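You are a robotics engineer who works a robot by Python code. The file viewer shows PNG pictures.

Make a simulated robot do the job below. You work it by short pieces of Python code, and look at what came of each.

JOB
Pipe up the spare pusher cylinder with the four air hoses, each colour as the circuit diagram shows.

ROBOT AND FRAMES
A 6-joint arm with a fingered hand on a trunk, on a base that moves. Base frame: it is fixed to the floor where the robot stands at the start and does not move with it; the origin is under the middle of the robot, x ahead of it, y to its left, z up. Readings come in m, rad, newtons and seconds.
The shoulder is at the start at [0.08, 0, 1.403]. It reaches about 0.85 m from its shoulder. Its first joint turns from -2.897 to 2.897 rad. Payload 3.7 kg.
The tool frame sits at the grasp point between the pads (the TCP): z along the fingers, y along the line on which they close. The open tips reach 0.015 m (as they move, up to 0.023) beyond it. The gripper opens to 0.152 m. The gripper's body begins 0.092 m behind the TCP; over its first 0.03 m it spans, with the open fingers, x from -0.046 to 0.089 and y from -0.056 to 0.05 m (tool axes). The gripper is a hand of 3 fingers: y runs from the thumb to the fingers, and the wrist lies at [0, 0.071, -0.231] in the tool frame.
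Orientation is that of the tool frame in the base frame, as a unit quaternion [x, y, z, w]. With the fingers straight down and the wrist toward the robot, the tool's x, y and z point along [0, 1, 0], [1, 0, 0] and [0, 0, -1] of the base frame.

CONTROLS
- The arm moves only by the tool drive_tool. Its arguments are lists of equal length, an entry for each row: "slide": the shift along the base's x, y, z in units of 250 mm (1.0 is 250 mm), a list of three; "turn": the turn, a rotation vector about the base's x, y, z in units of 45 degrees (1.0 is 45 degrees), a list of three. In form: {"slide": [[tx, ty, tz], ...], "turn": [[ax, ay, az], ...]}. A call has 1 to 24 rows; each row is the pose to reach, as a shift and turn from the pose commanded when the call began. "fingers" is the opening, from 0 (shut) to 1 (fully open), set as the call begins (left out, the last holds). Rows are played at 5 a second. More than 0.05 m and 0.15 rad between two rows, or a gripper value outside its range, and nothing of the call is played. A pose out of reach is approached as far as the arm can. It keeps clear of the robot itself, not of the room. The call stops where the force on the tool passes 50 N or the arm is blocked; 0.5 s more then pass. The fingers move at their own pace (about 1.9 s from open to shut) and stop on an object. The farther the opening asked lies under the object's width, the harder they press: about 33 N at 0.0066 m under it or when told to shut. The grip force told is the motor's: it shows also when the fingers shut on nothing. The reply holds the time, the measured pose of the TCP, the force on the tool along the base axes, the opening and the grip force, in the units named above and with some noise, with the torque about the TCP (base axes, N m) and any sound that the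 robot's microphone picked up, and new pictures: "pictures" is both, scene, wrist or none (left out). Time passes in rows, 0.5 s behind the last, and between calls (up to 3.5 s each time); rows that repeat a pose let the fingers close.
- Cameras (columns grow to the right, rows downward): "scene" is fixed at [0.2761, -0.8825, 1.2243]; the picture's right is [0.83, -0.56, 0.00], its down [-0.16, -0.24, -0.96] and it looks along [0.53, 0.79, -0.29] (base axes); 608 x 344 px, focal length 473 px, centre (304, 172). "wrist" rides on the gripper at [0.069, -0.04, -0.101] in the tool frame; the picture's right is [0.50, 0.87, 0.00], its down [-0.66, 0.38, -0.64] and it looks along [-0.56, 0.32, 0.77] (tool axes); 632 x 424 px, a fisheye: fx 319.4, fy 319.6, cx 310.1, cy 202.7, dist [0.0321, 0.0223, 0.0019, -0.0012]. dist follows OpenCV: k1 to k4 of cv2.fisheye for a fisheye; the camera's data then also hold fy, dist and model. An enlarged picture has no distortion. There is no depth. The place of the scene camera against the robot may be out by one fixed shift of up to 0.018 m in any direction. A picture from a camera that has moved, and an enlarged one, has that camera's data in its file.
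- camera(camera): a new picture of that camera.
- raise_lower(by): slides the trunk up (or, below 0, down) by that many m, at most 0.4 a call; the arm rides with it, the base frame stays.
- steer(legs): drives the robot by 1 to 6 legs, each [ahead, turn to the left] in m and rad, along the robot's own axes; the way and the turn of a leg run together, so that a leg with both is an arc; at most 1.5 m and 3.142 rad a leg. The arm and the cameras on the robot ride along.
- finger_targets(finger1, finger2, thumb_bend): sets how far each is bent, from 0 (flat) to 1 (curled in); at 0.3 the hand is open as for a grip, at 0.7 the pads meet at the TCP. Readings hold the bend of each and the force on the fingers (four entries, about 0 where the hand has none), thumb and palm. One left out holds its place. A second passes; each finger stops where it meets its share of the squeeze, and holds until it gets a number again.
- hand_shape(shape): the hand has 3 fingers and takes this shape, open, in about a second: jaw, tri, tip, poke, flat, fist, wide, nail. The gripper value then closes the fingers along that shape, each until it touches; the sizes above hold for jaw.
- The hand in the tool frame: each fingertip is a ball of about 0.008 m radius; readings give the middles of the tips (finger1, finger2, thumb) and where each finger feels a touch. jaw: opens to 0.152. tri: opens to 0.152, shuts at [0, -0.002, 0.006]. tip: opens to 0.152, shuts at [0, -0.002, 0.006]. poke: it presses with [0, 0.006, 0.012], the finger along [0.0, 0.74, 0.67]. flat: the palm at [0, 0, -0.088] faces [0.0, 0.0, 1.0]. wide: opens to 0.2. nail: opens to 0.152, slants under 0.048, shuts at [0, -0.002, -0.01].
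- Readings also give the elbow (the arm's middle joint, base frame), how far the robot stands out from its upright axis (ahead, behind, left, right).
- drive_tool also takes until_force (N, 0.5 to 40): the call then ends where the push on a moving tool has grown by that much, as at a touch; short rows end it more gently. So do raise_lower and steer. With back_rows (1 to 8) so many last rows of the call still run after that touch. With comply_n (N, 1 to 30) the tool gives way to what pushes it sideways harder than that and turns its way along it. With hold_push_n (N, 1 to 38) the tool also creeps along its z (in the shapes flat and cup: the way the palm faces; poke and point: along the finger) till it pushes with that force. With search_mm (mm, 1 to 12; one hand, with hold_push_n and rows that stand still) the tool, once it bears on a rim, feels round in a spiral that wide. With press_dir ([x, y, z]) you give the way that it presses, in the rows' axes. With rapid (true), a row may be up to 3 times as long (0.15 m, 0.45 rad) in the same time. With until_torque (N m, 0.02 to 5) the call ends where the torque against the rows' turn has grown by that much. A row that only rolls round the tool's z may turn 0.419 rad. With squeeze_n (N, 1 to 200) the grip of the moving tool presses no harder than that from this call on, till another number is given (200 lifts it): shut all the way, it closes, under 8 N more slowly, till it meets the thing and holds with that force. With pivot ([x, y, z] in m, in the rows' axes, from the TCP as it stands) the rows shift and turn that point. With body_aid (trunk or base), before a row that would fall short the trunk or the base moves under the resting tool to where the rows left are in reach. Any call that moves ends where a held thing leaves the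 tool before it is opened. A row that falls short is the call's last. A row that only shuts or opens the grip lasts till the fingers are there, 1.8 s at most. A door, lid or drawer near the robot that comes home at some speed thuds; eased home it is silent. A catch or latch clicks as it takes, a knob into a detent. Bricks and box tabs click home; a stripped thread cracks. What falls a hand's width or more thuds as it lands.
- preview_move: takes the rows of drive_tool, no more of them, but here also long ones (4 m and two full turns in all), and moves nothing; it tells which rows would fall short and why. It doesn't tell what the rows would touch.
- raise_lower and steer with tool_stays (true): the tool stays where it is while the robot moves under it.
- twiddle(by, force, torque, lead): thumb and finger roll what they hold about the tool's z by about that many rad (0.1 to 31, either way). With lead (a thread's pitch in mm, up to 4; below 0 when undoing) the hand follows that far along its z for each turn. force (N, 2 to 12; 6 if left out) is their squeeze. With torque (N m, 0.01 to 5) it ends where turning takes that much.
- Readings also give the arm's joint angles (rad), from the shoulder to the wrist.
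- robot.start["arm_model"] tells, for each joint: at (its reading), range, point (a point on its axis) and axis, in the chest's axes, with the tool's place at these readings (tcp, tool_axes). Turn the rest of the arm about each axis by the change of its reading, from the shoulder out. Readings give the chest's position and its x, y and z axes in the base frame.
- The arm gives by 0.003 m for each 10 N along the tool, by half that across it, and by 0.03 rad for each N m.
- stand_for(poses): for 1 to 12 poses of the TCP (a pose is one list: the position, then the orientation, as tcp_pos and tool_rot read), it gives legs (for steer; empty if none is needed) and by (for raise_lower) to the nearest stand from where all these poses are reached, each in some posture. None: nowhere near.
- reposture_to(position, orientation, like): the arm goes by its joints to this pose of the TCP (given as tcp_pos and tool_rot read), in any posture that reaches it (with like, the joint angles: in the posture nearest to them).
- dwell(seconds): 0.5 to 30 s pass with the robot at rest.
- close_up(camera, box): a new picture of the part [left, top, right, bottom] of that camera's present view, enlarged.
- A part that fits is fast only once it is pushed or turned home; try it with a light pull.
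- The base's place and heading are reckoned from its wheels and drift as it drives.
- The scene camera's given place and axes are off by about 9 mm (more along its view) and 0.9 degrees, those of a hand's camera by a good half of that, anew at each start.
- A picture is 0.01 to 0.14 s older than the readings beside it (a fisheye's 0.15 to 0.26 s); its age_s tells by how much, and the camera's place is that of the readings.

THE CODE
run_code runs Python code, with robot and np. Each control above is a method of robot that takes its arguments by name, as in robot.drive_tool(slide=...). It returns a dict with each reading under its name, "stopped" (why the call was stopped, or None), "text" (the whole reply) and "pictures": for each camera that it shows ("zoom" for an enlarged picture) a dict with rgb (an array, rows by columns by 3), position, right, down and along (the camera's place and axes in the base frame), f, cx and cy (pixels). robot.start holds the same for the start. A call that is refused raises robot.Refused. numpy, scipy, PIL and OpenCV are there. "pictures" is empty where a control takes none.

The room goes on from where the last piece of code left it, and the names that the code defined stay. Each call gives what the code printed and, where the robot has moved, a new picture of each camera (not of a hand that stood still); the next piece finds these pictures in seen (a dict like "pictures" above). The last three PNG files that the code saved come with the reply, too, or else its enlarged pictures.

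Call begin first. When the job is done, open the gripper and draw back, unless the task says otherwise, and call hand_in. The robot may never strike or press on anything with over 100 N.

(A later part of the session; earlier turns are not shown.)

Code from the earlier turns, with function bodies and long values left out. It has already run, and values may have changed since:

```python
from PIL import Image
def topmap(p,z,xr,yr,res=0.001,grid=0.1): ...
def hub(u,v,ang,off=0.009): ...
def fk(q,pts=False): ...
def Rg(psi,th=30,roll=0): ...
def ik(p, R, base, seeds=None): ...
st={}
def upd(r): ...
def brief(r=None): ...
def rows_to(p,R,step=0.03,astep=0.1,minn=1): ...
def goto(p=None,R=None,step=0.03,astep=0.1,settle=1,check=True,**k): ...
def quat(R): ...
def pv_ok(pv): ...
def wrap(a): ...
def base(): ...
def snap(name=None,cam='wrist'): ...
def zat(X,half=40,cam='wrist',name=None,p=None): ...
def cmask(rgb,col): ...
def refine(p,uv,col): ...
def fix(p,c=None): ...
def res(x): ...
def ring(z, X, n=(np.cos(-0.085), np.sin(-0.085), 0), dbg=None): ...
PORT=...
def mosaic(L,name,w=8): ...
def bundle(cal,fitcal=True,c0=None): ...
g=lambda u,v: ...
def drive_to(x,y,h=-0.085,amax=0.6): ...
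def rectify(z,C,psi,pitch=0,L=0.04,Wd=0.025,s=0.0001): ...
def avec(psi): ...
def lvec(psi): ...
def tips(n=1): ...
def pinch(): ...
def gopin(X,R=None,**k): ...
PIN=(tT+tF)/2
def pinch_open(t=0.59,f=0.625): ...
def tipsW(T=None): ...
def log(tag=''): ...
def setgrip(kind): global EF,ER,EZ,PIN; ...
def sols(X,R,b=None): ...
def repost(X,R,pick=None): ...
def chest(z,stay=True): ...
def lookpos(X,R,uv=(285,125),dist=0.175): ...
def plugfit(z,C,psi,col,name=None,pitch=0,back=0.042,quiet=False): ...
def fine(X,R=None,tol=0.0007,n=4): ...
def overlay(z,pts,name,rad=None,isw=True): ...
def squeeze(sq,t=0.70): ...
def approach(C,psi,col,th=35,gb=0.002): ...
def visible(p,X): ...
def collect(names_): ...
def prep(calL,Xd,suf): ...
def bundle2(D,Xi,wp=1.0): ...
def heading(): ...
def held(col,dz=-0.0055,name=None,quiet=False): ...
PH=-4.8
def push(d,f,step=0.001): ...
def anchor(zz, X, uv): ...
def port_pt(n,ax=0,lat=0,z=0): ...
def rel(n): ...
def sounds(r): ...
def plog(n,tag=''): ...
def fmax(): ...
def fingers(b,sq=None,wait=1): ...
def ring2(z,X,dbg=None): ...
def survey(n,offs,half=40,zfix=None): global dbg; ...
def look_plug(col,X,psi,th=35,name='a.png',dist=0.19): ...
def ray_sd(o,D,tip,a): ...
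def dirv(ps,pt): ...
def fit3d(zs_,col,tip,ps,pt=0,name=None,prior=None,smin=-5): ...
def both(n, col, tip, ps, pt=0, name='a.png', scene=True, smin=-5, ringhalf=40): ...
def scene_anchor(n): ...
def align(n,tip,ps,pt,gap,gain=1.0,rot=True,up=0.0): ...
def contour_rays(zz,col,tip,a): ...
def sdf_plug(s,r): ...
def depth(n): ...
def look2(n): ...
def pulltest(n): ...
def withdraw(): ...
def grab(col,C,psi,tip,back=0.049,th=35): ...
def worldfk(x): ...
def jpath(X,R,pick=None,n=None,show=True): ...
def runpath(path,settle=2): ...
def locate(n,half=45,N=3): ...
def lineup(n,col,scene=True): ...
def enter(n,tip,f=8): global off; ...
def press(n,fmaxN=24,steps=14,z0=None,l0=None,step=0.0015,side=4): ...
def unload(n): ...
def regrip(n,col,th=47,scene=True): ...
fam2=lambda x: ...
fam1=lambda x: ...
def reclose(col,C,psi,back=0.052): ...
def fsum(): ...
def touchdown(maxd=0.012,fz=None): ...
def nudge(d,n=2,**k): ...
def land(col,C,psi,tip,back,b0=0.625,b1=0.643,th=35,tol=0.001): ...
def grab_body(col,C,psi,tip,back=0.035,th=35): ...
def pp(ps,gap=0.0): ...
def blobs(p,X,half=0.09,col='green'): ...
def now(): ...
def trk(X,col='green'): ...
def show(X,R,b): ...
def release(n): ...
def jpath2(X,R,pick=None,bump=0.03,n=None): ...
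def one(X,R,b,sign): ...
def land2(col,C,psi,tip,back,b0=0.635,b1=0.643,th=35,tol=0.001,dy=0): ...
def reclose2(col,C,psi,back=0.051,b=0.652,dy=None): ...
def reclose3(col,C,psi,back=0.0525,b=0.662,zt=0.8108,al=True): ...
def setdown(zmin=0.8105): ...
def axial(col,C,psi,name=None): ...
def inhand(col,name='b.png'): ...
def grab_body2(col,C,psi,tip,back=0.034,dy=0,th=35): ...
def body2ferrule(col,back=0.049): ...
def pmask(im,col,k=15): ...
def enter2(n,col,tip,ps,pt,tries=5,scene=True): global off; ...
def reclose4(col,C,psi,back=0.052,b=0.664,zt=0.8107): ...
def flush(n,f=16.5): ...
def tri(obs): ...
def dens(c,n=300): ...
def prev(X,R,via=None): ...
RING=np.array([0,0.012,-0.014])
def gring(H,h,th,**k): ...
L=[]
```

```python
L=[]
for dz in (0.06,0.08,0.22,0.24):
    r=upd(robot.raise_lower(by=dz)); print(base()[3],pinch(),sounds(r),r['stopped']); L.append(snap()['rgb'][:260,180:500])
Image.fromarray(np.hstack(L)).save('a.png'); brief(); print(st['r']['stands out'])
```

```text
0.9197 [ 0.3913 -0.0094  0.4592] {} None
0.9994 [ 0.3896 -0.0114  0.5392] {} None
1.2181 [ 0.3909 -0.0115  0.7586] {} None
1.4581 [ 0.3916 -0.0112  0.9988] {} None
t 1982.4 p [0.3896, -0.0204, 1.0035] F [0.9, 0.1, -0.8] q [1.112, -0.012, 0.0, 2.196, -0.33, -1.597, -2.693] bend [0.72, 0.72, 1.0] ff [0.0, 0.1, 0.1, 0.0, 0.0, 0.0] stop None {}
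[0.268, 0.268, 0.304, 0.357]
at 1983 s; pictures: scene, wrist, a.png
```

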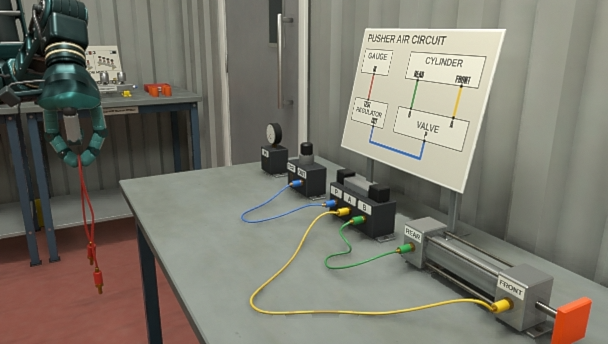

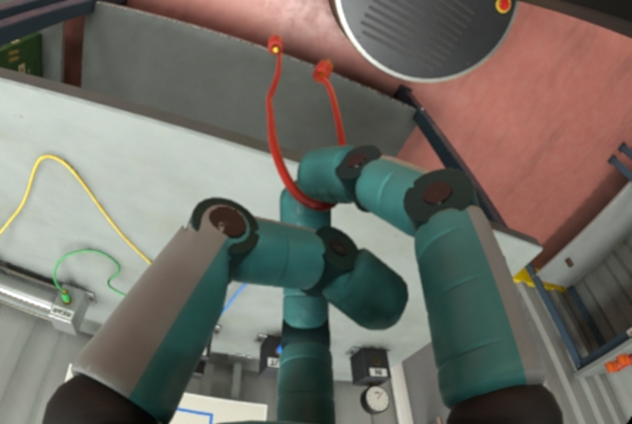

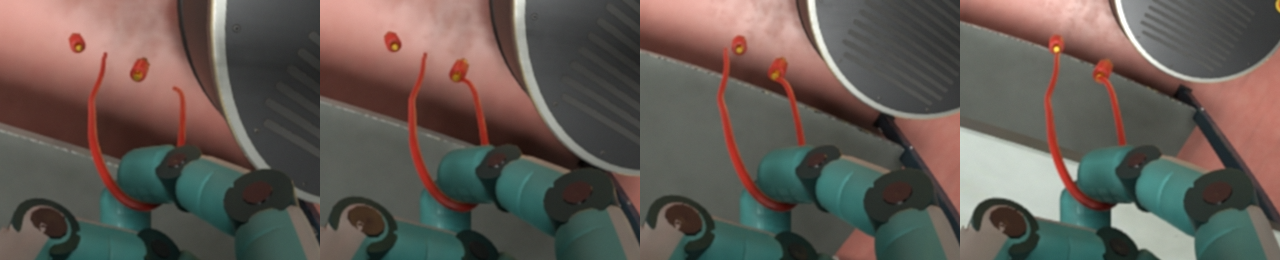

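```python
R=Rg(-100,10); gopin([0.40,-0.04,1.11],R,step=0.012,astep=0.04,settle=1); log(); brief(); z1=zat(pinch()+[0,0,-0.15],70,'scene')
gopin([0.60,0.08,1.11],Rg(-90,10),step=0.010,astep=0.03,settle=0)
gopin([0.78,0.22,1.11],Rg(-85,10),step=0.010,astep=0.03,settle=0); gopin([0.85,0.24,1.10],Rg(-85,10),step=0.006,astep=0.03,settle=2); tips(3); log(); brief(); z2=zat(pinch()+[0,0,-0.17],70,'scene')
Image.fromarray(np.vstack([z1['rgb'],z2['rgb']])).save('a.png')
```

```text
pin [ 0.3988 -0.0396  1.1122] F [-0.9, -0.5, 0.2] f1 [0.0054 0.0024 0.0033] f2 [-0.0066  0.003   0.0035] th [ 0.0006  0.0282 -0.0446] ff [0.0, 0.1] 0.1 Wz [1.115  1.1147 1.1577] 
t 1988.8 p [0.3974, -0.0477, 1.1187] F [-0.9, -0.5, 0.2] q [1.03, 0.159, 0.0, 2.449, -0.463, -1.805, -2.838] bend [0.72, 0.72, 1.0] ff [0.0, 0.1, 0.0, 0.0, 0.1, 0.0] stop None {}
 pin [0.849  0.2387 1.1006] F [0.43, 0.1, -0.44] f1 [0.0054 0.0024 0.0033] f2 [-0.0066  0.003   0.0035] th [ 0.0002  0.0289 -0.0434] ff [0.0, 0.1] 0.0 Wz [1.1034 1.1031 1.145 ] 
t 2005.9 p [0.8497, 0.2305, 1.1071] F [0.43, 0.1, -0.44] q [-0.206, 0.833, 0.0, 1.133, -0.909, -1.826, -1.876] bend [0.72, 0.72, 1.0] ff [0.0, 0.1, 0.0, 0.0, 0.0, 0.0] stop None {}
at 2006 s; pictures: scene, wrist, a.png
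```

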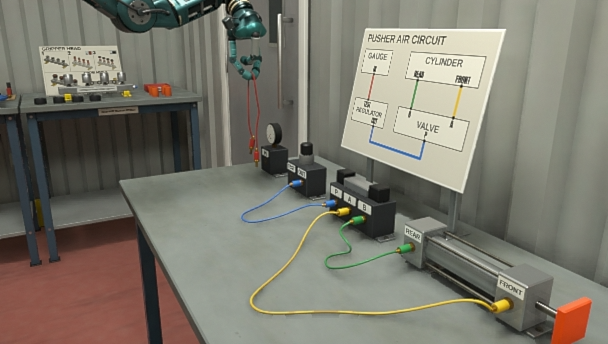

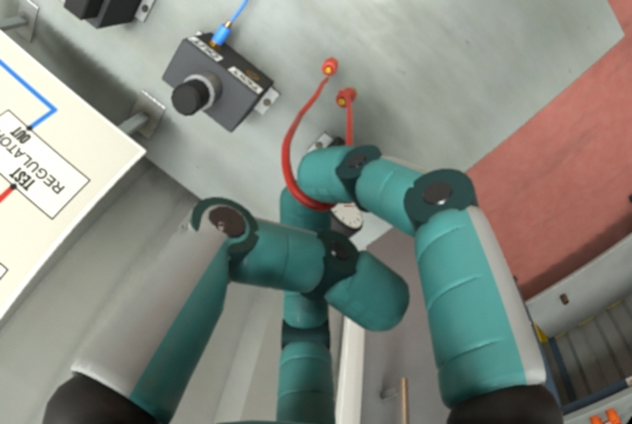

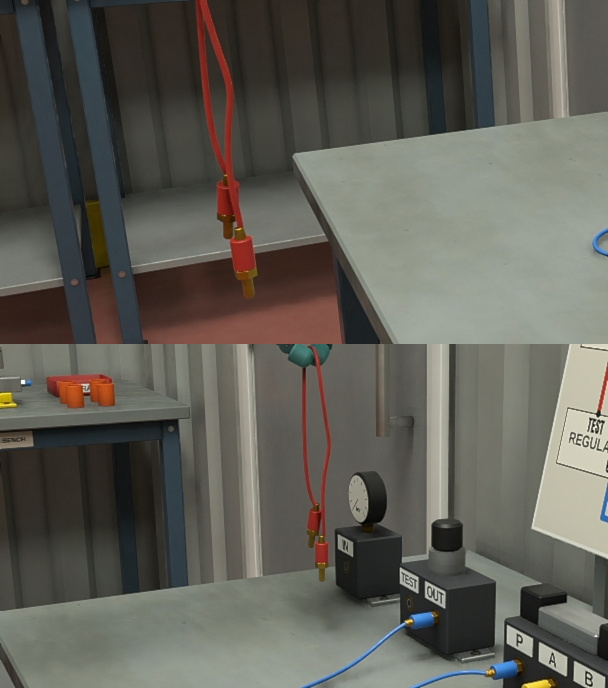

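```python
R=Rg(-85,10); gopin([0.86,0.24,1.055],R,step=0.005,settle=1); L=[zat(np.array([0.8,0.24,0.88]),50,'scene')['rgb']]
gopin([0.79,0.24,0.98],R,step=0.006,settle=1); L.append(zat(np.array([0.8,0.24,0.88]),50,'scene')['rgb'])
gopin([0.715,0.24,0.90],R,step=0.006,settle=1); L.append(zat(np.array([0.8,0.24,0.88]),50,'scene')['rgb'])
gopin([0.665,0.24,0.835],R,step=0.006,settle=2); L.append(zat(np.array([0.8,0.24,0.88]),50,'scene')['rgb'])
Image.fromarray(np.vstack([np.hstack(L[:2]),np.hstack(L[2:])])).save('a.png'); brief()
```

```text
t 2025.0 p [0.6658, 0.2329, 0.844] F [0.14, -0.36, -0.54] q [-0.264, 0.171, 0.0, 1.262, -0.873, -1.527, -1.422] bend [0.72, 0.72, 1.0] ff [0.0, 0.0, 0.0, 0.1, 0.0, 0.0] stop None {}
at 2025 s; pictures: scene, wrist, a.png
```

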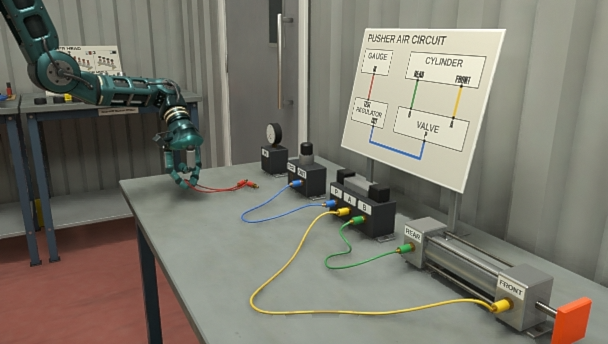

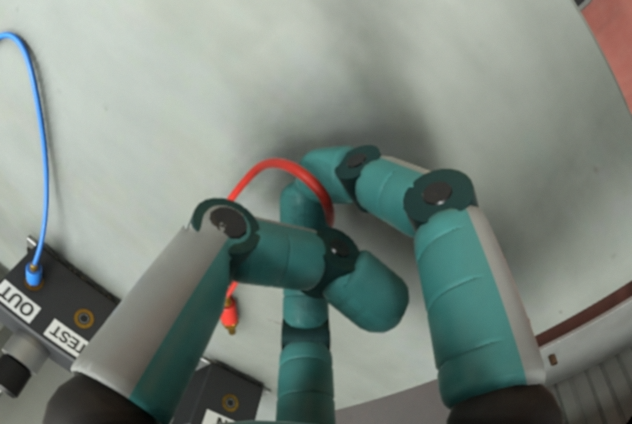

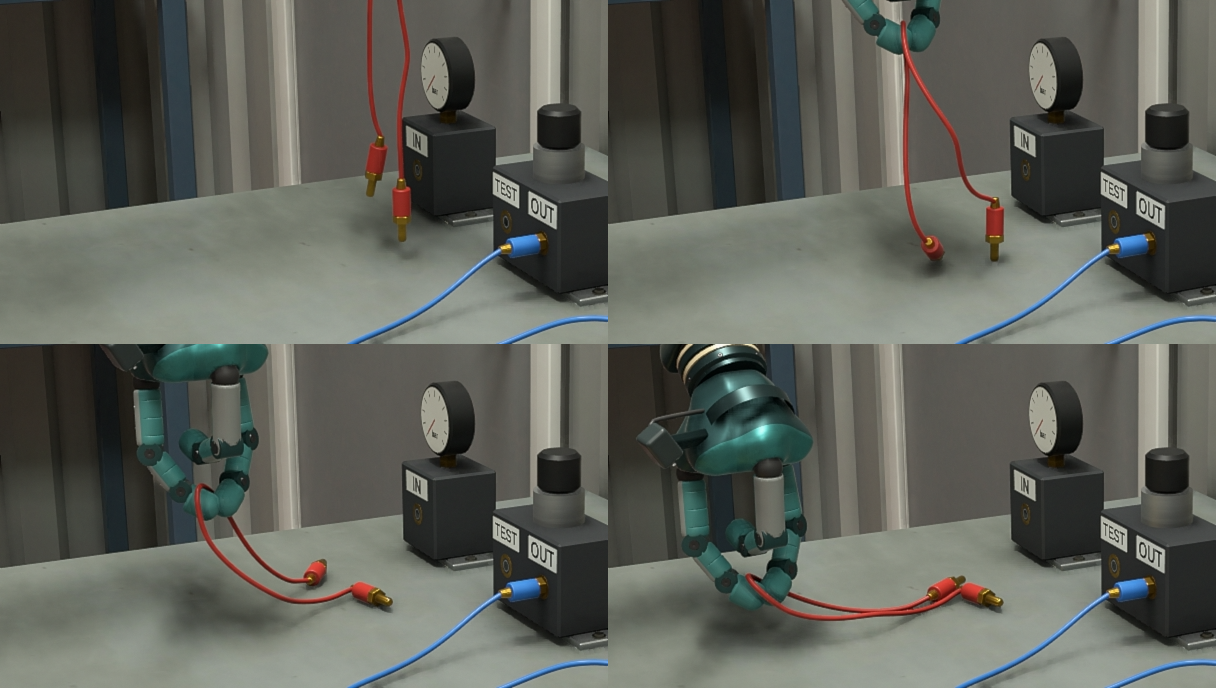

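```python
gopin([0.65,0.24,0.816],R,step=0.004,settle=2); fingers(0.60,7,3); gopin(pinch()+[0.004,0,0.06],step=0.008,settle=1); chest(1.30,True)
R=Rg(-50,30); X=np.array([0.83,0.24,0.8075]); goto(lookpos(X,R,(290,100),0.21),R,step=0.02,astep=0.08); tips(); brief()
p=snap('a.png'); Image.fromarray(topmap(fix(p),0.8075,(0.62,0.96),(0.08,0.40),res=0.0005,grid=0.05)).save('b.png'); print(blobs(p,X,0.1,'red')[0]); zat(np.array([0.77,0.24,0.82]),28,'scene','c.png')
```

```text
t 2039.0 p [0.7917, 0.2783, 0.8842] F [-0.17, -0.21, 0.14] q [-0.438, 0.286, 0.0, 1.663, -1.1, -1.375, -2.059] bend [0.6, 0.6, 1.0] ff [0.0, 0.0, 0.1, 0.0, 0.0, 0.1] stop None {}
[(array([0.8415, 0.2348, 0.8075]), np.float64(104.43258562760955)), (array([0.8186, 0.2627, 0.8075]), np.float64(5.6724787416476445))]
at 2039 s; pictures: scene, wrist, a.png, b.png, c.png
```

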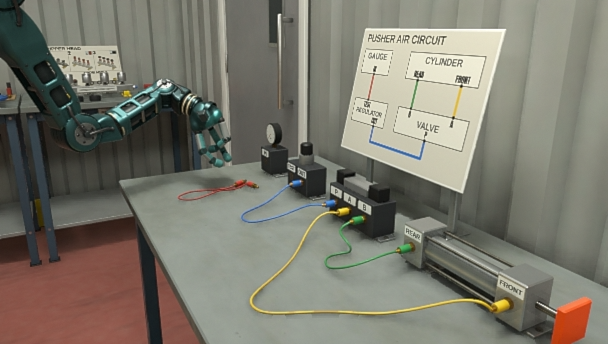

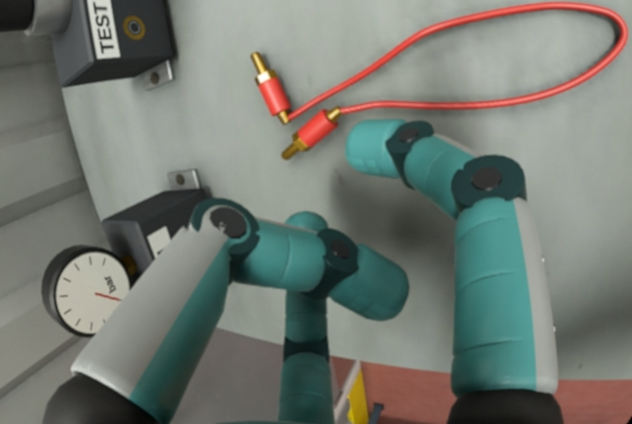

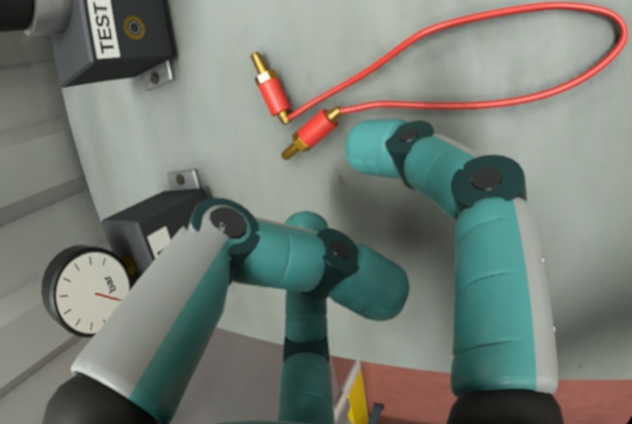

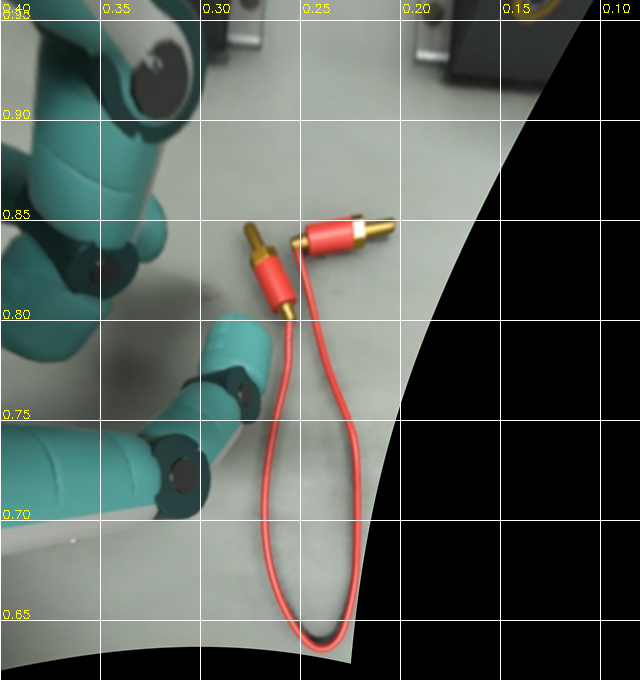

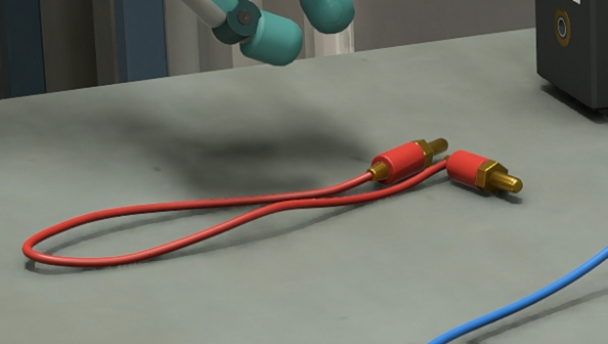

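```python
chest(1.19,True); X=np.array([0.8415,0.2348,0.8075]); R=Rg(-76,30)
goto(lookpos(X,R,(290,115),0.19),R,step=0.015,astep=0.07); tips(); z=zat(X,70); C,psi,tip=plugfit(z,X,-80,'red','b.png'); print(show([0.8415,0.236,0.811],Rg(-76,30),base())); brief()
```

```text
plug C [0.8427 0.2341 0.8075] psi -79.3 tip [0.8488 0.2022 0.8075] w stem 6.66 body 14.61 n 95/169
[[-0.34, 0.68, 1.15, -1.23, -1.64, -1.82]]
t 2043.7 p [0.8274, 0.2757, 0.8671] F [0.08, 0.08, -0.16] q [-0.435, 0.696, 0.0, 1.307, -1.281, -1.78, -1.955] bend [0.6, 0.6, 1.0] ff [0.0, 0.0, 0.0, 0.0, 0.0, 0.0] stop None {}
at 2044 s; pictures: scene, wrist, b.png
```

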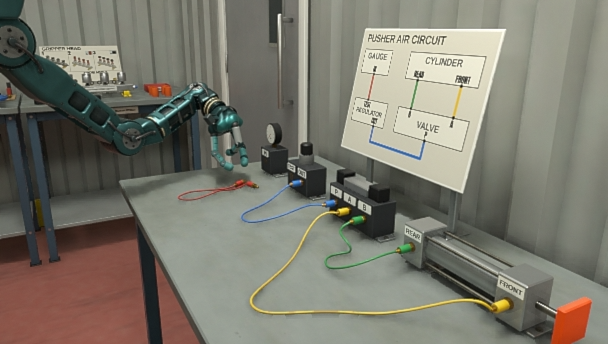

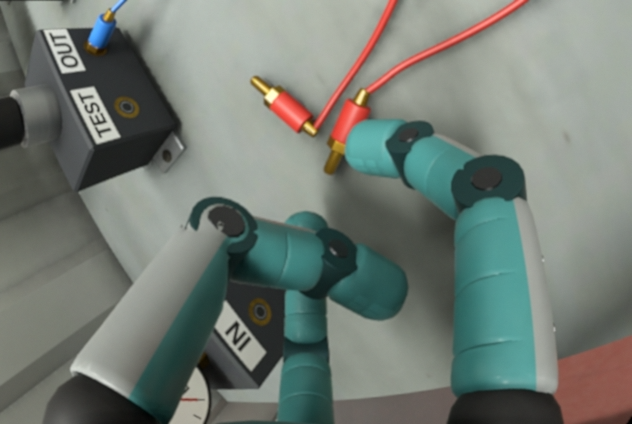

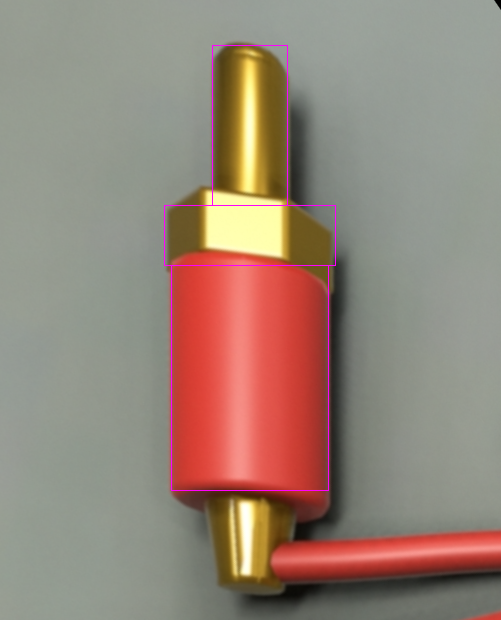

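```python
C,psi,tip=grab_body2('red',C,psi,tip,0.032,dy=0,th=33); brief()
```

```text
above pin [0.8426 0.2347 0.8205] F [-0.02, 0.0, -0.28] f1 [0.0192 0.0106 0.0068] f2 [-0.0182  0.0111  0.0068] th [-0.0004  0.0297 -0.0396] ff [0.0, 0.0] 0.0 Wz [0.8182 0.8179 0.8465] 
PIN behind tip 30.9 mm, rear lateral -1.3 mm, yaw -0.9
PIN behind tip 31.3 mm, rear lateral -0.3 mm, yaw -0.6
PIN behind tip 32.5 mm, rear lateral -0.9 mm, yaw -0.8
down pin [0.8407 0.2348 0.8129] F [-0.08, 0.04, 0.47] f1 [0.0165 0.0096 0.0054] f2 [-0.0168  0.0099  0.0063] th [ 0.0002  0.0307 -0.0398] ff [0.1, 0.3] 0.0 Wz [0.8123 0.8114 0.8386] 
light pin [0.8408 0.2355 0.8117] F [-0.02, 0.38, 0.3] f1 [0.0131 0.0075 0.0071] f2 [-0.0141  0.0078  0.0066] th [-0.0001  0.0297 -0.0415] ff [1.1, 1.1] 0.1 Wz [0.8108 0.8111 0.8393] [[0.0072, 0.0094, 0.009], [-0.0074, 0.0093, 0.009], None]
sq pin [0.84   0.2356 0.8135] F [0.09, 0.49, 2.13] f1 [0.0127 0.0073 0.0081] f2 [-0.013   0.007   0.0085] th [-0.0001  0.0297 -0.0415] ff [3.0, 3.1] 0.0 Wz [0.8119 0.8118 0.8412] [[0.0069, 0.0091, 0.0102], [-0.0069, 0.009, 0.0101], None]
PIN behind tip 34.8 mm, rear lateral -1.1 mm, yaw 0.2
t 2067.0 p [0.8409, 0.2307, 0.8227] F [0.09, 0.49, 2.13] q [-0.356, 0.7, 0.0, 1.086, -1.295, -1.684, -1.763] bend [0.66, 0.66, 1.0] ff [3.0, 3.1, 0.0, 0.1, 0.0, 0.0] stop None {}
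at 2067 s; pictures: scene, wrist, a.png
```

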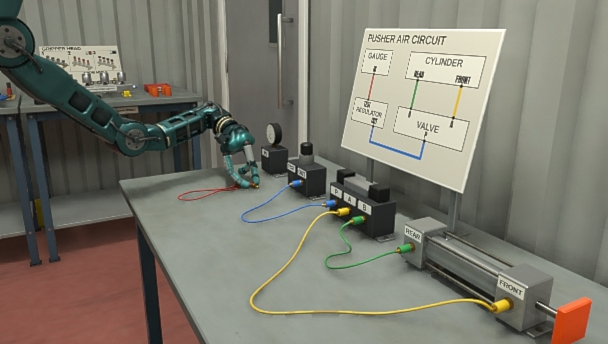

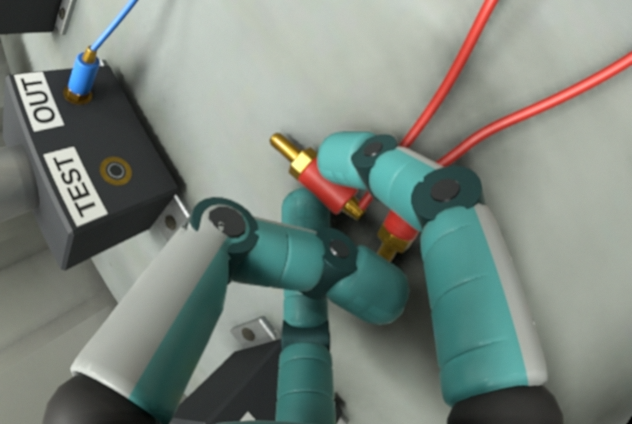

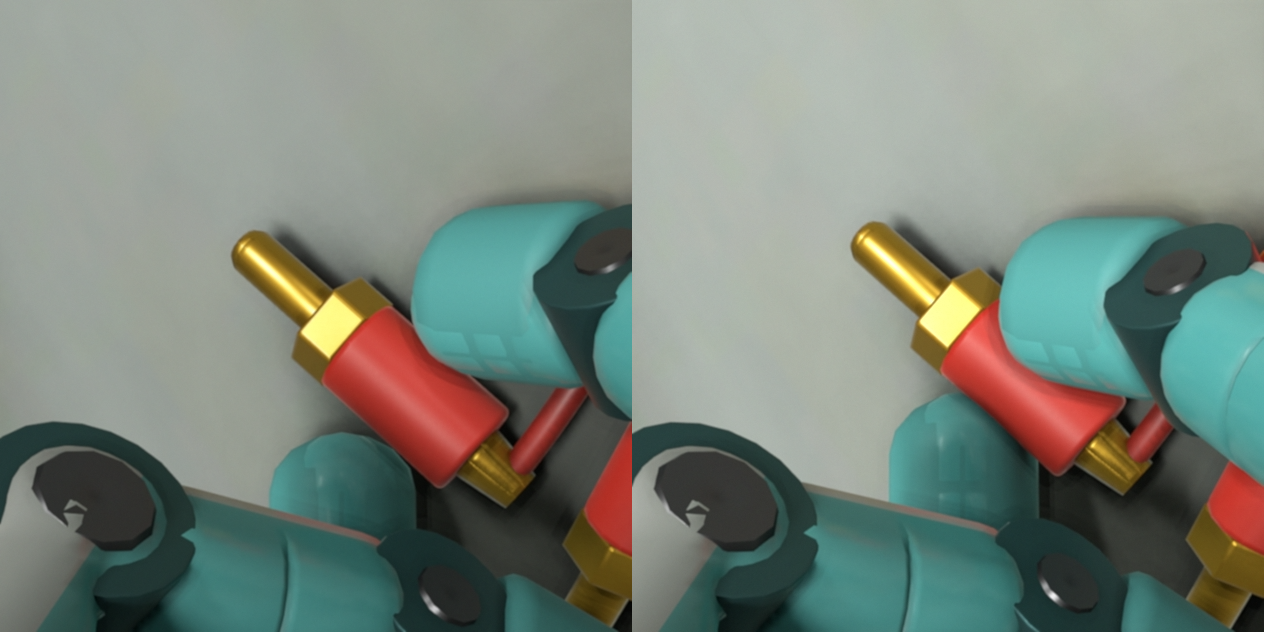

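```python
PORT['TEST']=np.array([0.9206,0.1515,0.841]); PORT['IN']=np.array([0.9377,0.321,0.840])
nudge([0,-0.002,0.006],3); gopin([0.835,0.21,0.835],Rg(-70,35),step=0.007,astep=0.04); chest(1.22,True); gopin([0.82,0.18,0.84],Rg(-40,35),step=0.008,astep=0.05); chest(1.29,True); log()
print(show([0.81,0.165,0.811],Rg(-3,35),base()), show(port_pt('TEST',-0.06),Rg(PH,33),base()), show(port_pt('TEST',-0.06),Rg(PH-6,40),base()), show(port_pt('TEST',-0.035),Rg(PH,46),base()))
path=jpath2([0.81,0.17,0.85],Rg(2,37),pick=lambda x:(x[3]>0)*10,bump=0.03)
```

```text
pin [0.8195 0.1798 0.8405] F [0.9, 0.6, 0.5] f1 [0.0127 0.0073 0.0081] f2 [-0.0135  0.007   0.0078] th [-0.0001  0.0297 -0.0415] ff [1.9, 1.9] 0.0 Wz [0.839  0.8394 0.867 ] [[0.0075, 0.0088, 0.009], [-0.0061, 0.0097, 0.0102], None]
[[0.24, 0.11, 1.64, 0.59, -0.53, 2.53], [0.24, 0.12, 1.64, -2.55, 0.53, -0.61]] [[0.2, 0.29, 1.54, 0.39, -0.59, 2.74], [0.2, 0.29, 1.54, -2.75, 0.59, -0.4]] [[0.15, 0.22, 1.55, 0.21, -0.38, 2.94]] [[0.2, 0.26, 1.41, 0.95, -0.28, 2.2], [0.2, 0.26, 1.41, -2.19, 0.28, -0.94]]
[-0.14  0.18  1.65 -1.   -0.84 -2.14] pinch [0.819 0.18  0.844] wrist [0.668 0.299 0.994] z [ 0.48 -0.37 -0.8 ] y [-0.61  0.51 -0.61]
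[-0.11  0.07  1.7  -1.22 -0.61 -1.92] pinch [0.818 0.178 0.858] wrist [0.632 0.29  0.969] z [ 0.65 -0.37 -0.67] y [-0.54  0.39 -0.74]
[-0.05 -0.    1.72 -1.44 -0.38 -1.69] pinch [0.816 0.177 0.869] wrist [0.608 0.271 0.953] z [ 0.75 -0.32 -0.57] y [-0.5   0.28 -0.82]
[ 0.05 -0.03  1.73 -1.66 -0.15 -1.47] pinch [0.815 0.175 0.875] wrist [0.593 0.244 0.947] z [ 0.81 -0.24 -0.53] y [-0.5   0.19 -0.85]
[ 0.15 -0.03  1.75 -1.88  0.08 -1.25] pinch [0.814 0.174 0.874] wrist [0.586 0.216 0.951] z [ 0.82 -0.15 -0.55] y [-0.54  0.1  -0.84]
[ 0.23 -0.    1.76 -2.1   0.31 -1.03] pinch [0.812 0.172 0.868] wrist [0.589 0.191 0.965] z [ 0.78 -0.07 -0.62] y [-0.62  0.03 -0.79]
[ 0.27  0.07  1.77 -2.31  0.54 -0.81] pinch [0.811 0.171 0.857] wrist [0.604 0.171 0.986] z [ 0.69 -0.01 -0.73] y [-0.73 -0.01 -0.69]
at 2075 s; pictures: scene, wrist
```

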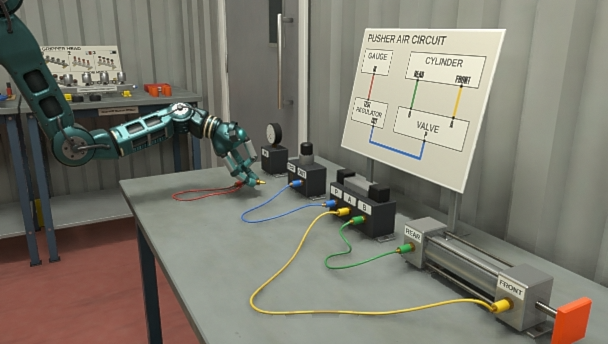

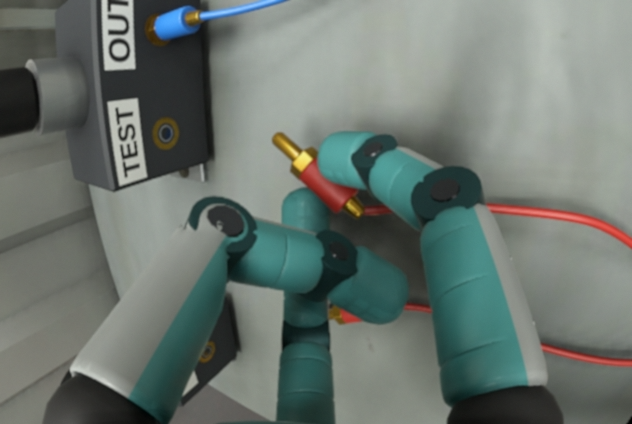

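```python
runpath(path); gopin([0.832,0.165,0.828],Rg(2,33),step=0.006,settle=2); log()
def body2ferrule2(col,back=0.0495):
    setdown(); fingers(0.64,12,2); nudge([0,0,0.001],1); log('open')
    o,im=blobs(snap(),pinch(),0.07,col); print(o)
    C=o[0][0]; psi=heading() if o[0][1] is None or abs(o[0][1]-heading())>25 else o[0][1]
    z=zat(pinch()+0.018*avec(heading()),95); C,psi,tip=plugfit(z,C,psi,col,'b.png')
    C,psi,tip,ax,lat,za=axial(col,C,psi)
    gopin(pinch()+(ax-back)*avec(psi)+lat*lvec(psi),Rg(psi,35),step=0.005,astep=0.04,settle=2)
    return reclose4(col,C,psi,back=0.0515,b=0.66)
C,psi,tip=body2ferrule2('red'); brief()
```

```text
pin [0.8314 0.1639 0.8267] F [0.17, -0.18, -0.7] f1 [0.0127 0.0073 0.0081] f2 [-0.0135  0.007   0.0078] th [-0.0001  0.0297 -0.0415] ff [1.9, 1.9] 0.0 Wz [0.8253 0.8256 0.8542] [[0.0069, 0.0092, 0.01], [-0.0058, 0.0091, 0.0098], None]
on table pin [0.8318 0.1636 0.8139] F [0.43, -0.35, 1.42] f1 [0.0127 0.0073 0.0081] f2 [-0.0135  0.007   0.0078] th [-0.0001  0.0297 -0.0415] ff [2.9, 2.5] 0.0 Wz [0.8124 0.8127 0.8414] [[0.0069, 0.0088, 0.0098], [-0.0054, 0.0074, 0.011], None]
open pin [0.8318 0.1641 0.814 ] F [0.16, -0.28, 0.1] f1 [0.0169 0.0102 0.0065] f2 [-0.0168  0.0102  0.007 ] th [ 0.0003  0.0285 -0.0386] ff [0.1, 0.0] 0.0 Wz [0.8122 0.8117 0.8398] 
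[(array([0.834 , 0.1652, 0.8075]), np.float64(-0.419350534810328))]
plug C [0.8347 0.1645 0.8075] psi 2.8 tip [0.8672 0.1661 0.8075] w stem 6.64 body 14.34 n 95/39
PIN behind tip 34.6 mm, rear lateral -0.5 mm, yaw 0.9
PIN behind tip 50.1 mm, rear lateral -0.0 mm, yaw 0.6
PIN behind tip 51.5 mm, rear lateral -0.3 mm, yaw 0.7
PIN behind tip 50.6 mm, rear lateral -0.8 mm, yaw 0.6
ready pin [0.8156 0.1619 0.8107] F [0.1, 0.01, 0.03] f1 [0.0141 0.0078 0.0068] f2 [-0.0142  0.0077  0.006 ] th [-0.0002  0.0298 -0.0404] ff [0.0, 0.0] 0.0 Wz [0.8099 0.8107 0.8363] 
closed pin [0.8158 0.1624 0.8115] F [-1.13, -0.26, 1.74] f1 [0.0082 0.0048 0.0075] f2 [-0.0091  0.0049  0.0078] th [ 0.0006  0.0276 -0.0425] ff [2.6, 2.8] 0.0 Wz [0.8119 0.8116 0.8401] [[0.0031, 0.0053, 0.0101], [-0.0036, 0.0051, 0.0108], None]
PIN behind tip 56.6 mm, rear lateral -0.8 mm, yaw 1.6
t 2103.5 p [0.8205, 0.1626, 0.8208] F [-1.13, -0.26, 1.74] q [0.291, 0.145, 0.0, 1.604, -2.347, 0.635, -0.812] bend [0.69, 0.68, 1.0] ff [2.6, 2.8, 0.0, 0.1, 0.0, 0.1] stop None {}
at 2103 s; pictures: scene, wrist, b.png, a.png
```

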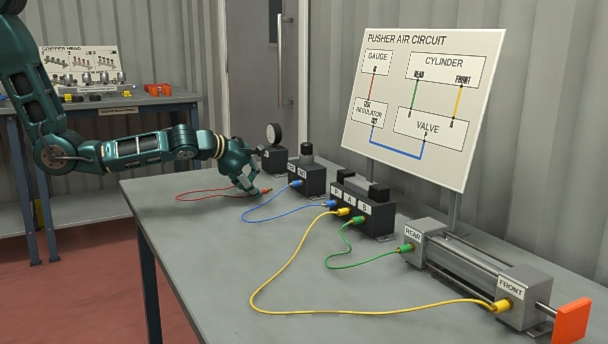

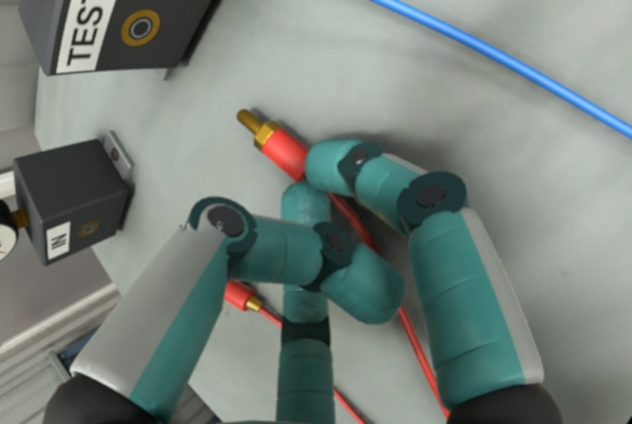

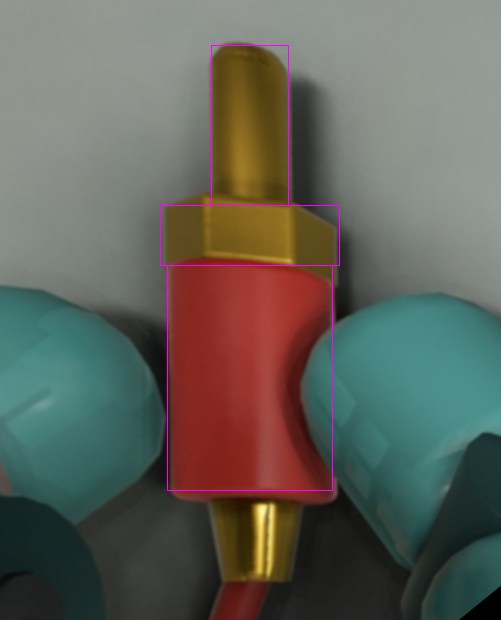

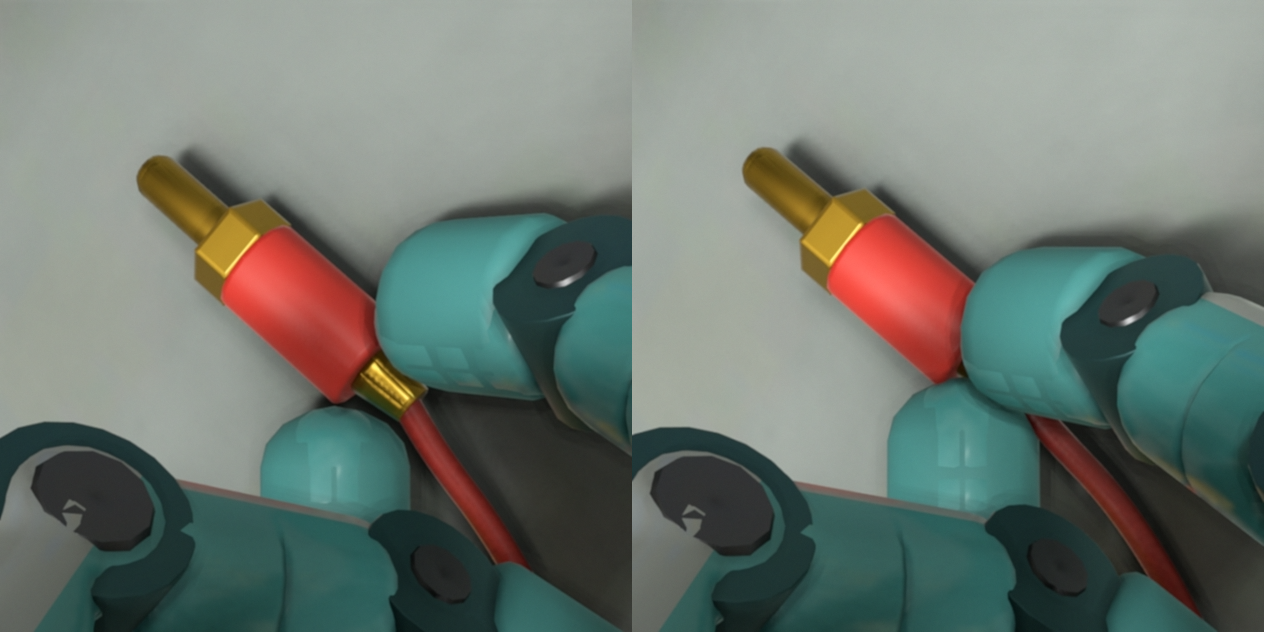

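```python
import inspect
r=robot.camera(camera='wrist')
print(r['text'][:1500])
```

```text
taken
at 2103 s; pictures: none, as the robot has not moved
```

```python
fingers(0.714,15)
nudge([0,0,0.007],3)
print(pinch(), heading())
gopin(port_pt('TEST',-0.10,0,0.012),Rg(PH,40),step=0.005,astep=0.03,settle=2)
print(pinch(), heading(), st.get('joints'))
print(inhand('red'))
print(locate('TEST'))
print(scene_anchor('TEST'))
```

```text
[0.817  0.1614 0.8166] 2.7885796726262035
[0.82   0.1607 0.8528] -4.827315591847497 None
in hand: tip ax 56.4 lat -2.8 up 0.8, yaw -1.5 pitch 6.4 rms 0.08 [222]
(array([0.877 , 0.1537, 0.8547]), np.float64(-6.326357917980999), np.float64(6.395790526181327))
TEST [0.9197 0.1513 0.841 ] e 0.3
TEST [0.9204 0.151  0.8413] e 0.5
TEST [0.9206 0.1514 0.8413] e 0.4
[0.9202 0.1512 0.8412]
scene anchor [344.4431 177.3074] 0.009345535113194242 0.9343078262365481 [-0.0073  0.0048  0.0004]
{'position': array([ 0.2761, -0.8826,  1.2243]), 'right': array([ 0.8296, -0.5584,  0.    ]), 'down': array([-0.1628, -0.2418, -0.9566]), 'along': array([ 0.5342,  0.7936, -0.2915]), 'f': 5746.4, 'cx': 498.6, 'cy': 123.4, 'age_s': 0.042, 'rgb': array([[[ 36,  39,  36],
        [ 35,  37,  35],
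        [ 36,  38,  36],
        ...,
        [ 60,  61,  55],
        [ 59,  59,  55],
        [ 59,  59,  55]],

       [[ 36,  38,  36],
        [ 36,  37,  36],
        [ 35,  38,  36],
        ...,
        [ 59,  60,  54],
        [ 60,  61,  56],
        [ 61,  60,  56]],

       [[ 37,  40,  37],
        [ 36,  38,  37],
        [ 36,  38,  36],
        ...,
        [ 59,  61,  55],
        [ 58,  59,  53],
        [ 60,  61,  55]],

       ...,

       [[140, 143, 130],
        [140, 144, 131],
        [141, 145, 133],
        ...,
        [ 35,  36,  35],
        [ 33,  35,  33],
        [ 35,  36,  34]],

       [[140, 143, 131],
        [139, 143, 131],
        [140, 143, 132],
        ...,
        [ 36,  38,  37],
        [ 36,  37,  36],
        [ 33,  35,  33]],

       [[141, 145, 133],
        [139, 143, 133],
        [140, 143, 133],
        ...,
        [ 34,  35,  35],
        [ 33,  35,  34],
        [ 34,  36,  35]]], shape=(344, 608, 3), dtype=uint8), 'tp': array([0.823 , 0.1605, 0.8623]), 'tR': array([[-0.0837, -0.7626,  0.6415],
       [-0.9965,  0.0624, -0.0559],
       [ 0.0026, -0.6439, -0.7651]])}
at 2110 s; pictures: scene, wrist, b.png
```

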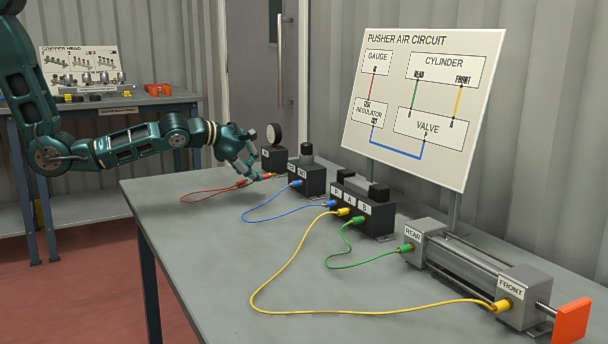

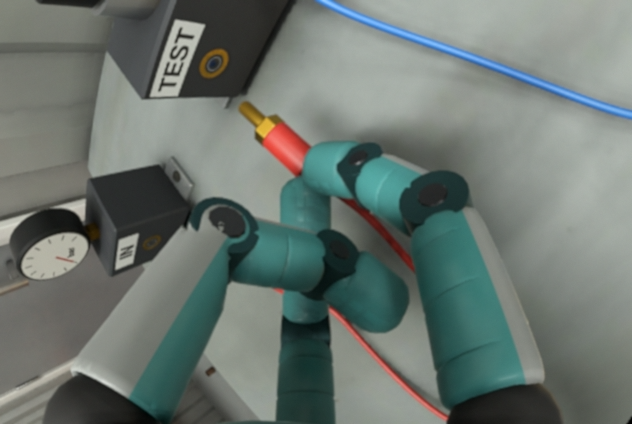

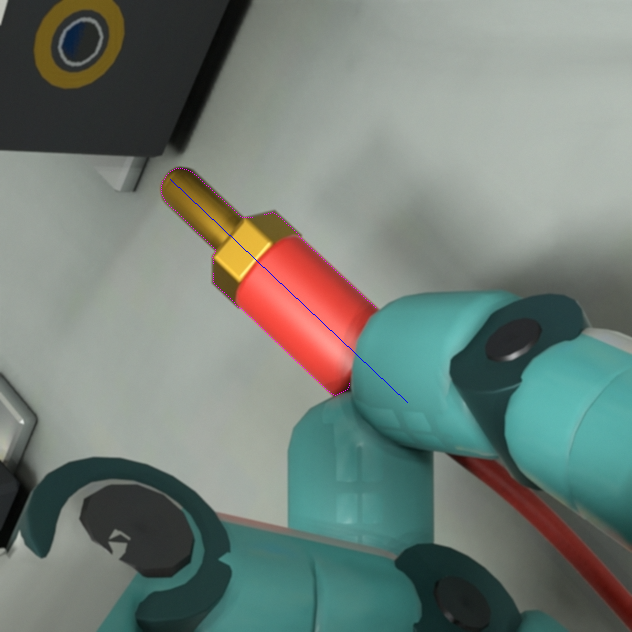

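```python
tip,ps,pt=lineup('TEST','red')
print(tip,ps,pt, heading())
print([k for k in st.keys()])
```

```text
in hand: tip ax 56.6 lat -3.2 up 0.7, yaw -1.5 pitch 6.4 rms 0.08 [226]
tip ax -18.9 lat -1.5 up 3.2 mm, yaw -1.0 pitch 5.3 rms 0.12 [252, 114] shift [0.3374 0.413  0.5526] ring [-0.3329 -0.4108 -0.557 ]
tip ax -11.0 lat 0.5 up 0.3 mm, yaw -0.1 pitch 0.2 rms 0.12 [251, 115] shift [-0.7039  0.647  -0.2568] ring [ 0.1362 -0.9887  0.9518]
[0.9093 0.1527 0.8415] -4.905500664676053 0.18169712786354847 -3.9971834099573513
['r', 'p', 'R', 'pv']
at 2113 s; pictures: scene, wrist, a.png
```

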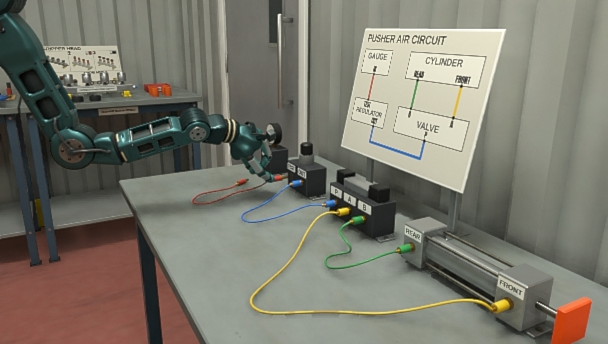

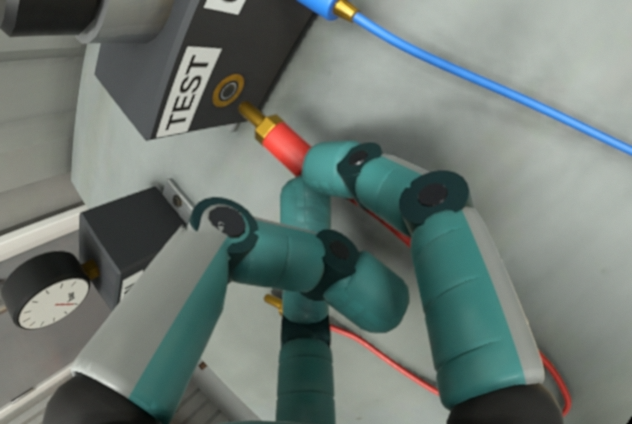

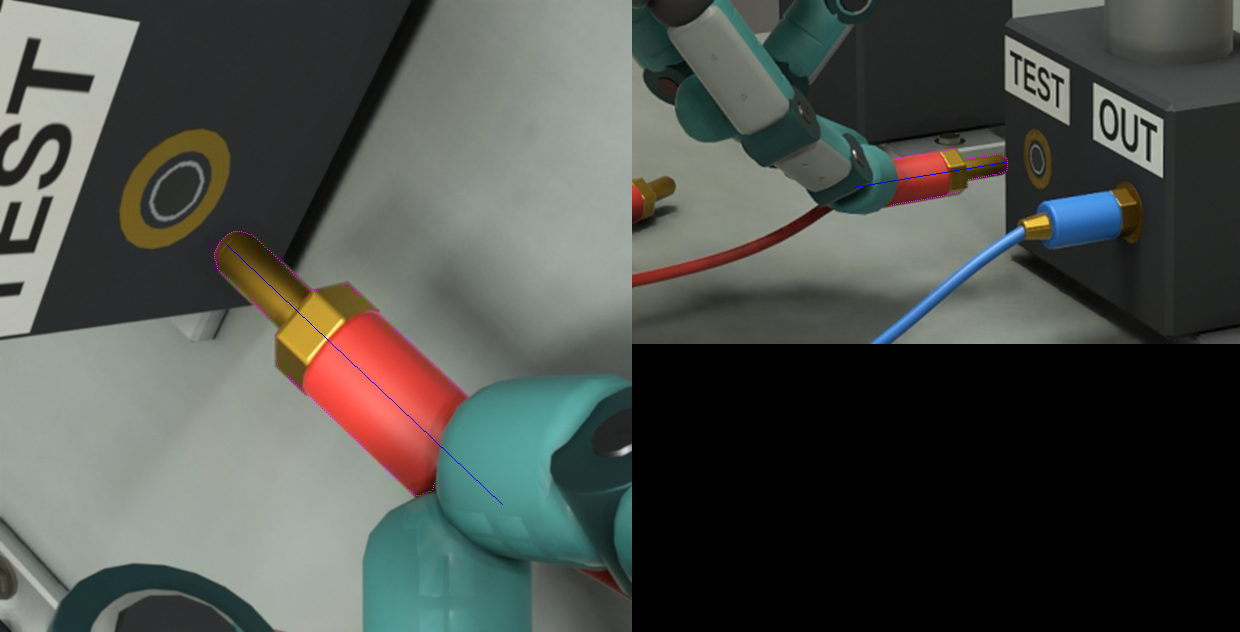

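```python
zl=enter2('TEST','red',tip,ps,pt)
print(zl)
```

```text
depth 4.8, drift lat 2.9 up -0.5 rel [-0.0528  0.0039  0.0031] Fa -0.1 Fl -0.1 Fz -0.2 ff [5.8, 4.7] x [0.007, -0.0059] [[0.0043, 0.0051, 0.0143], [-0.0026, 0.0064, 0.0132]] 
(np.float64(0.003554919490398545), np.float64(0.0009521449591229495))
at 2119 s; pictures: scene, wrist
```

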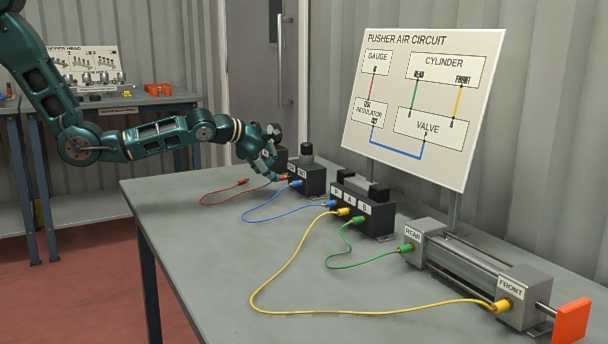

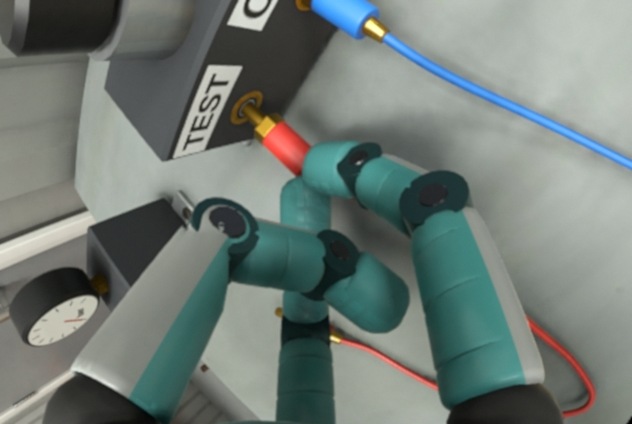

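```python
out=press('TEST',14,18,*zl,side=2.8)
print(out)
print(both('TEST','red',port_pt('TEST',0.008,0,0),PH,0))
```

```text
0 rel [-0.0514  0.0012  0.0023] Fa -2.0 Fl 0.1 Fz -0.6 ff [5.1, 5.2] x [0.007, -0.0059] [[0.003, 0.0073, 0.0131], [-0.0019, 0.0071, 0.0131]] 
1 rel [-0.0519  0.0009  0.0042] Fa -3.3 Fl -0.2 Fz -0.5 ff [5.3, 4.6] x [0.007, -0.0059] [[0.0033, 0.0059, 0.0139], [-0.0017, 0.0067, 0.0137]] 
2 rel [-0.0503  0.0016  0.0047] Fa -5.2 Fl -0.5 Fz -0.3 ff [6.5, 4.5] x [0.007, -0.0059] [[0.0053, 0.0042, 0.0146], [-0.0026, 0.0062, 0.0122]] 
3 rel [-0.0476  0.0011  0.0031] Fa -3.2 Fl -0.2 Fz -0.5 ff [5.2, 4.8] x [0.007, -0.0059] [[0.0041, 0.0056, 0.0142], [-0.002, 0.0069, 0.0129]] 
4 rel [-0.0467  0.0025  0.0038] Fa -4.1 Fl -0.1 Fz -0.2 ff [5.7, 4.7] x [0.007, -0.0059] [[0.0044, 0.0049, 0.014], [-0.0018, 0.0061, 0.0134]] 
5 rel [-0.0449  0.0016  0.0046] Fa -5.0 Fl -0.3 Fz -0.3 ff [6.1, 5.3] x [0.007, -0.0059] [[0.0045, 0.006, 0.0144], [-0.0022, 0.0075, 0.0139]] 
6 rel [-0.0452 -0.0006  0.0024] Fa -7.1 Fl -0.0 Fz -0.1 ff [6.8, 5.7] x [0.007, -0.0059] [[0.0043, 0.005, 0.0137], [-0.0034, 0.0048, 0.014]] 
7 rel [-0.0423 -0.0004  0.004 ] Fa -6.6 Fl -0.5 Fz 0.8 ff [4.8, 3.3] x [0.0079, -0.0069] [[0.0072, 0.0031, 0.015], [-0.005, 0.0054, 0.0119]] 
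8 rel [-0.0429  0.0022  0.0051] Fa -8.2 Fl 0.3 Fz 2.5 ff [4.3, 5.8] x [0.0091, -0.0054] [[0.0072, 0.0027, 0.0154], [-0.0051, 0.0032, 0.0137]] 
9 rel [-0.0425  0.0022  0.0052] Fa -10.1 Fl 0.5 Fz 3.3 ff [4.6, 7.4] x [0.0091, -0.0054] [[0.0078, 0.0036, 0.0154], [-0.0058, 0.0027, 0.0139]] 
False
tip ax 14.3 lat 0.1 up -0.1 mm, yaw 1.2 pitch 1.1 rms 0.19 [142, 50] shift [0.3186 0.0816 0.2301] ring [-1.3389 -0.9796  1.5016]
(array([0.9345, 0.1502, 0.8411]), np.float64(-3.5743126823941633), np.float64(1.0595224559901988))
at 2128 s; pictures: scene, wrist, a.png
```

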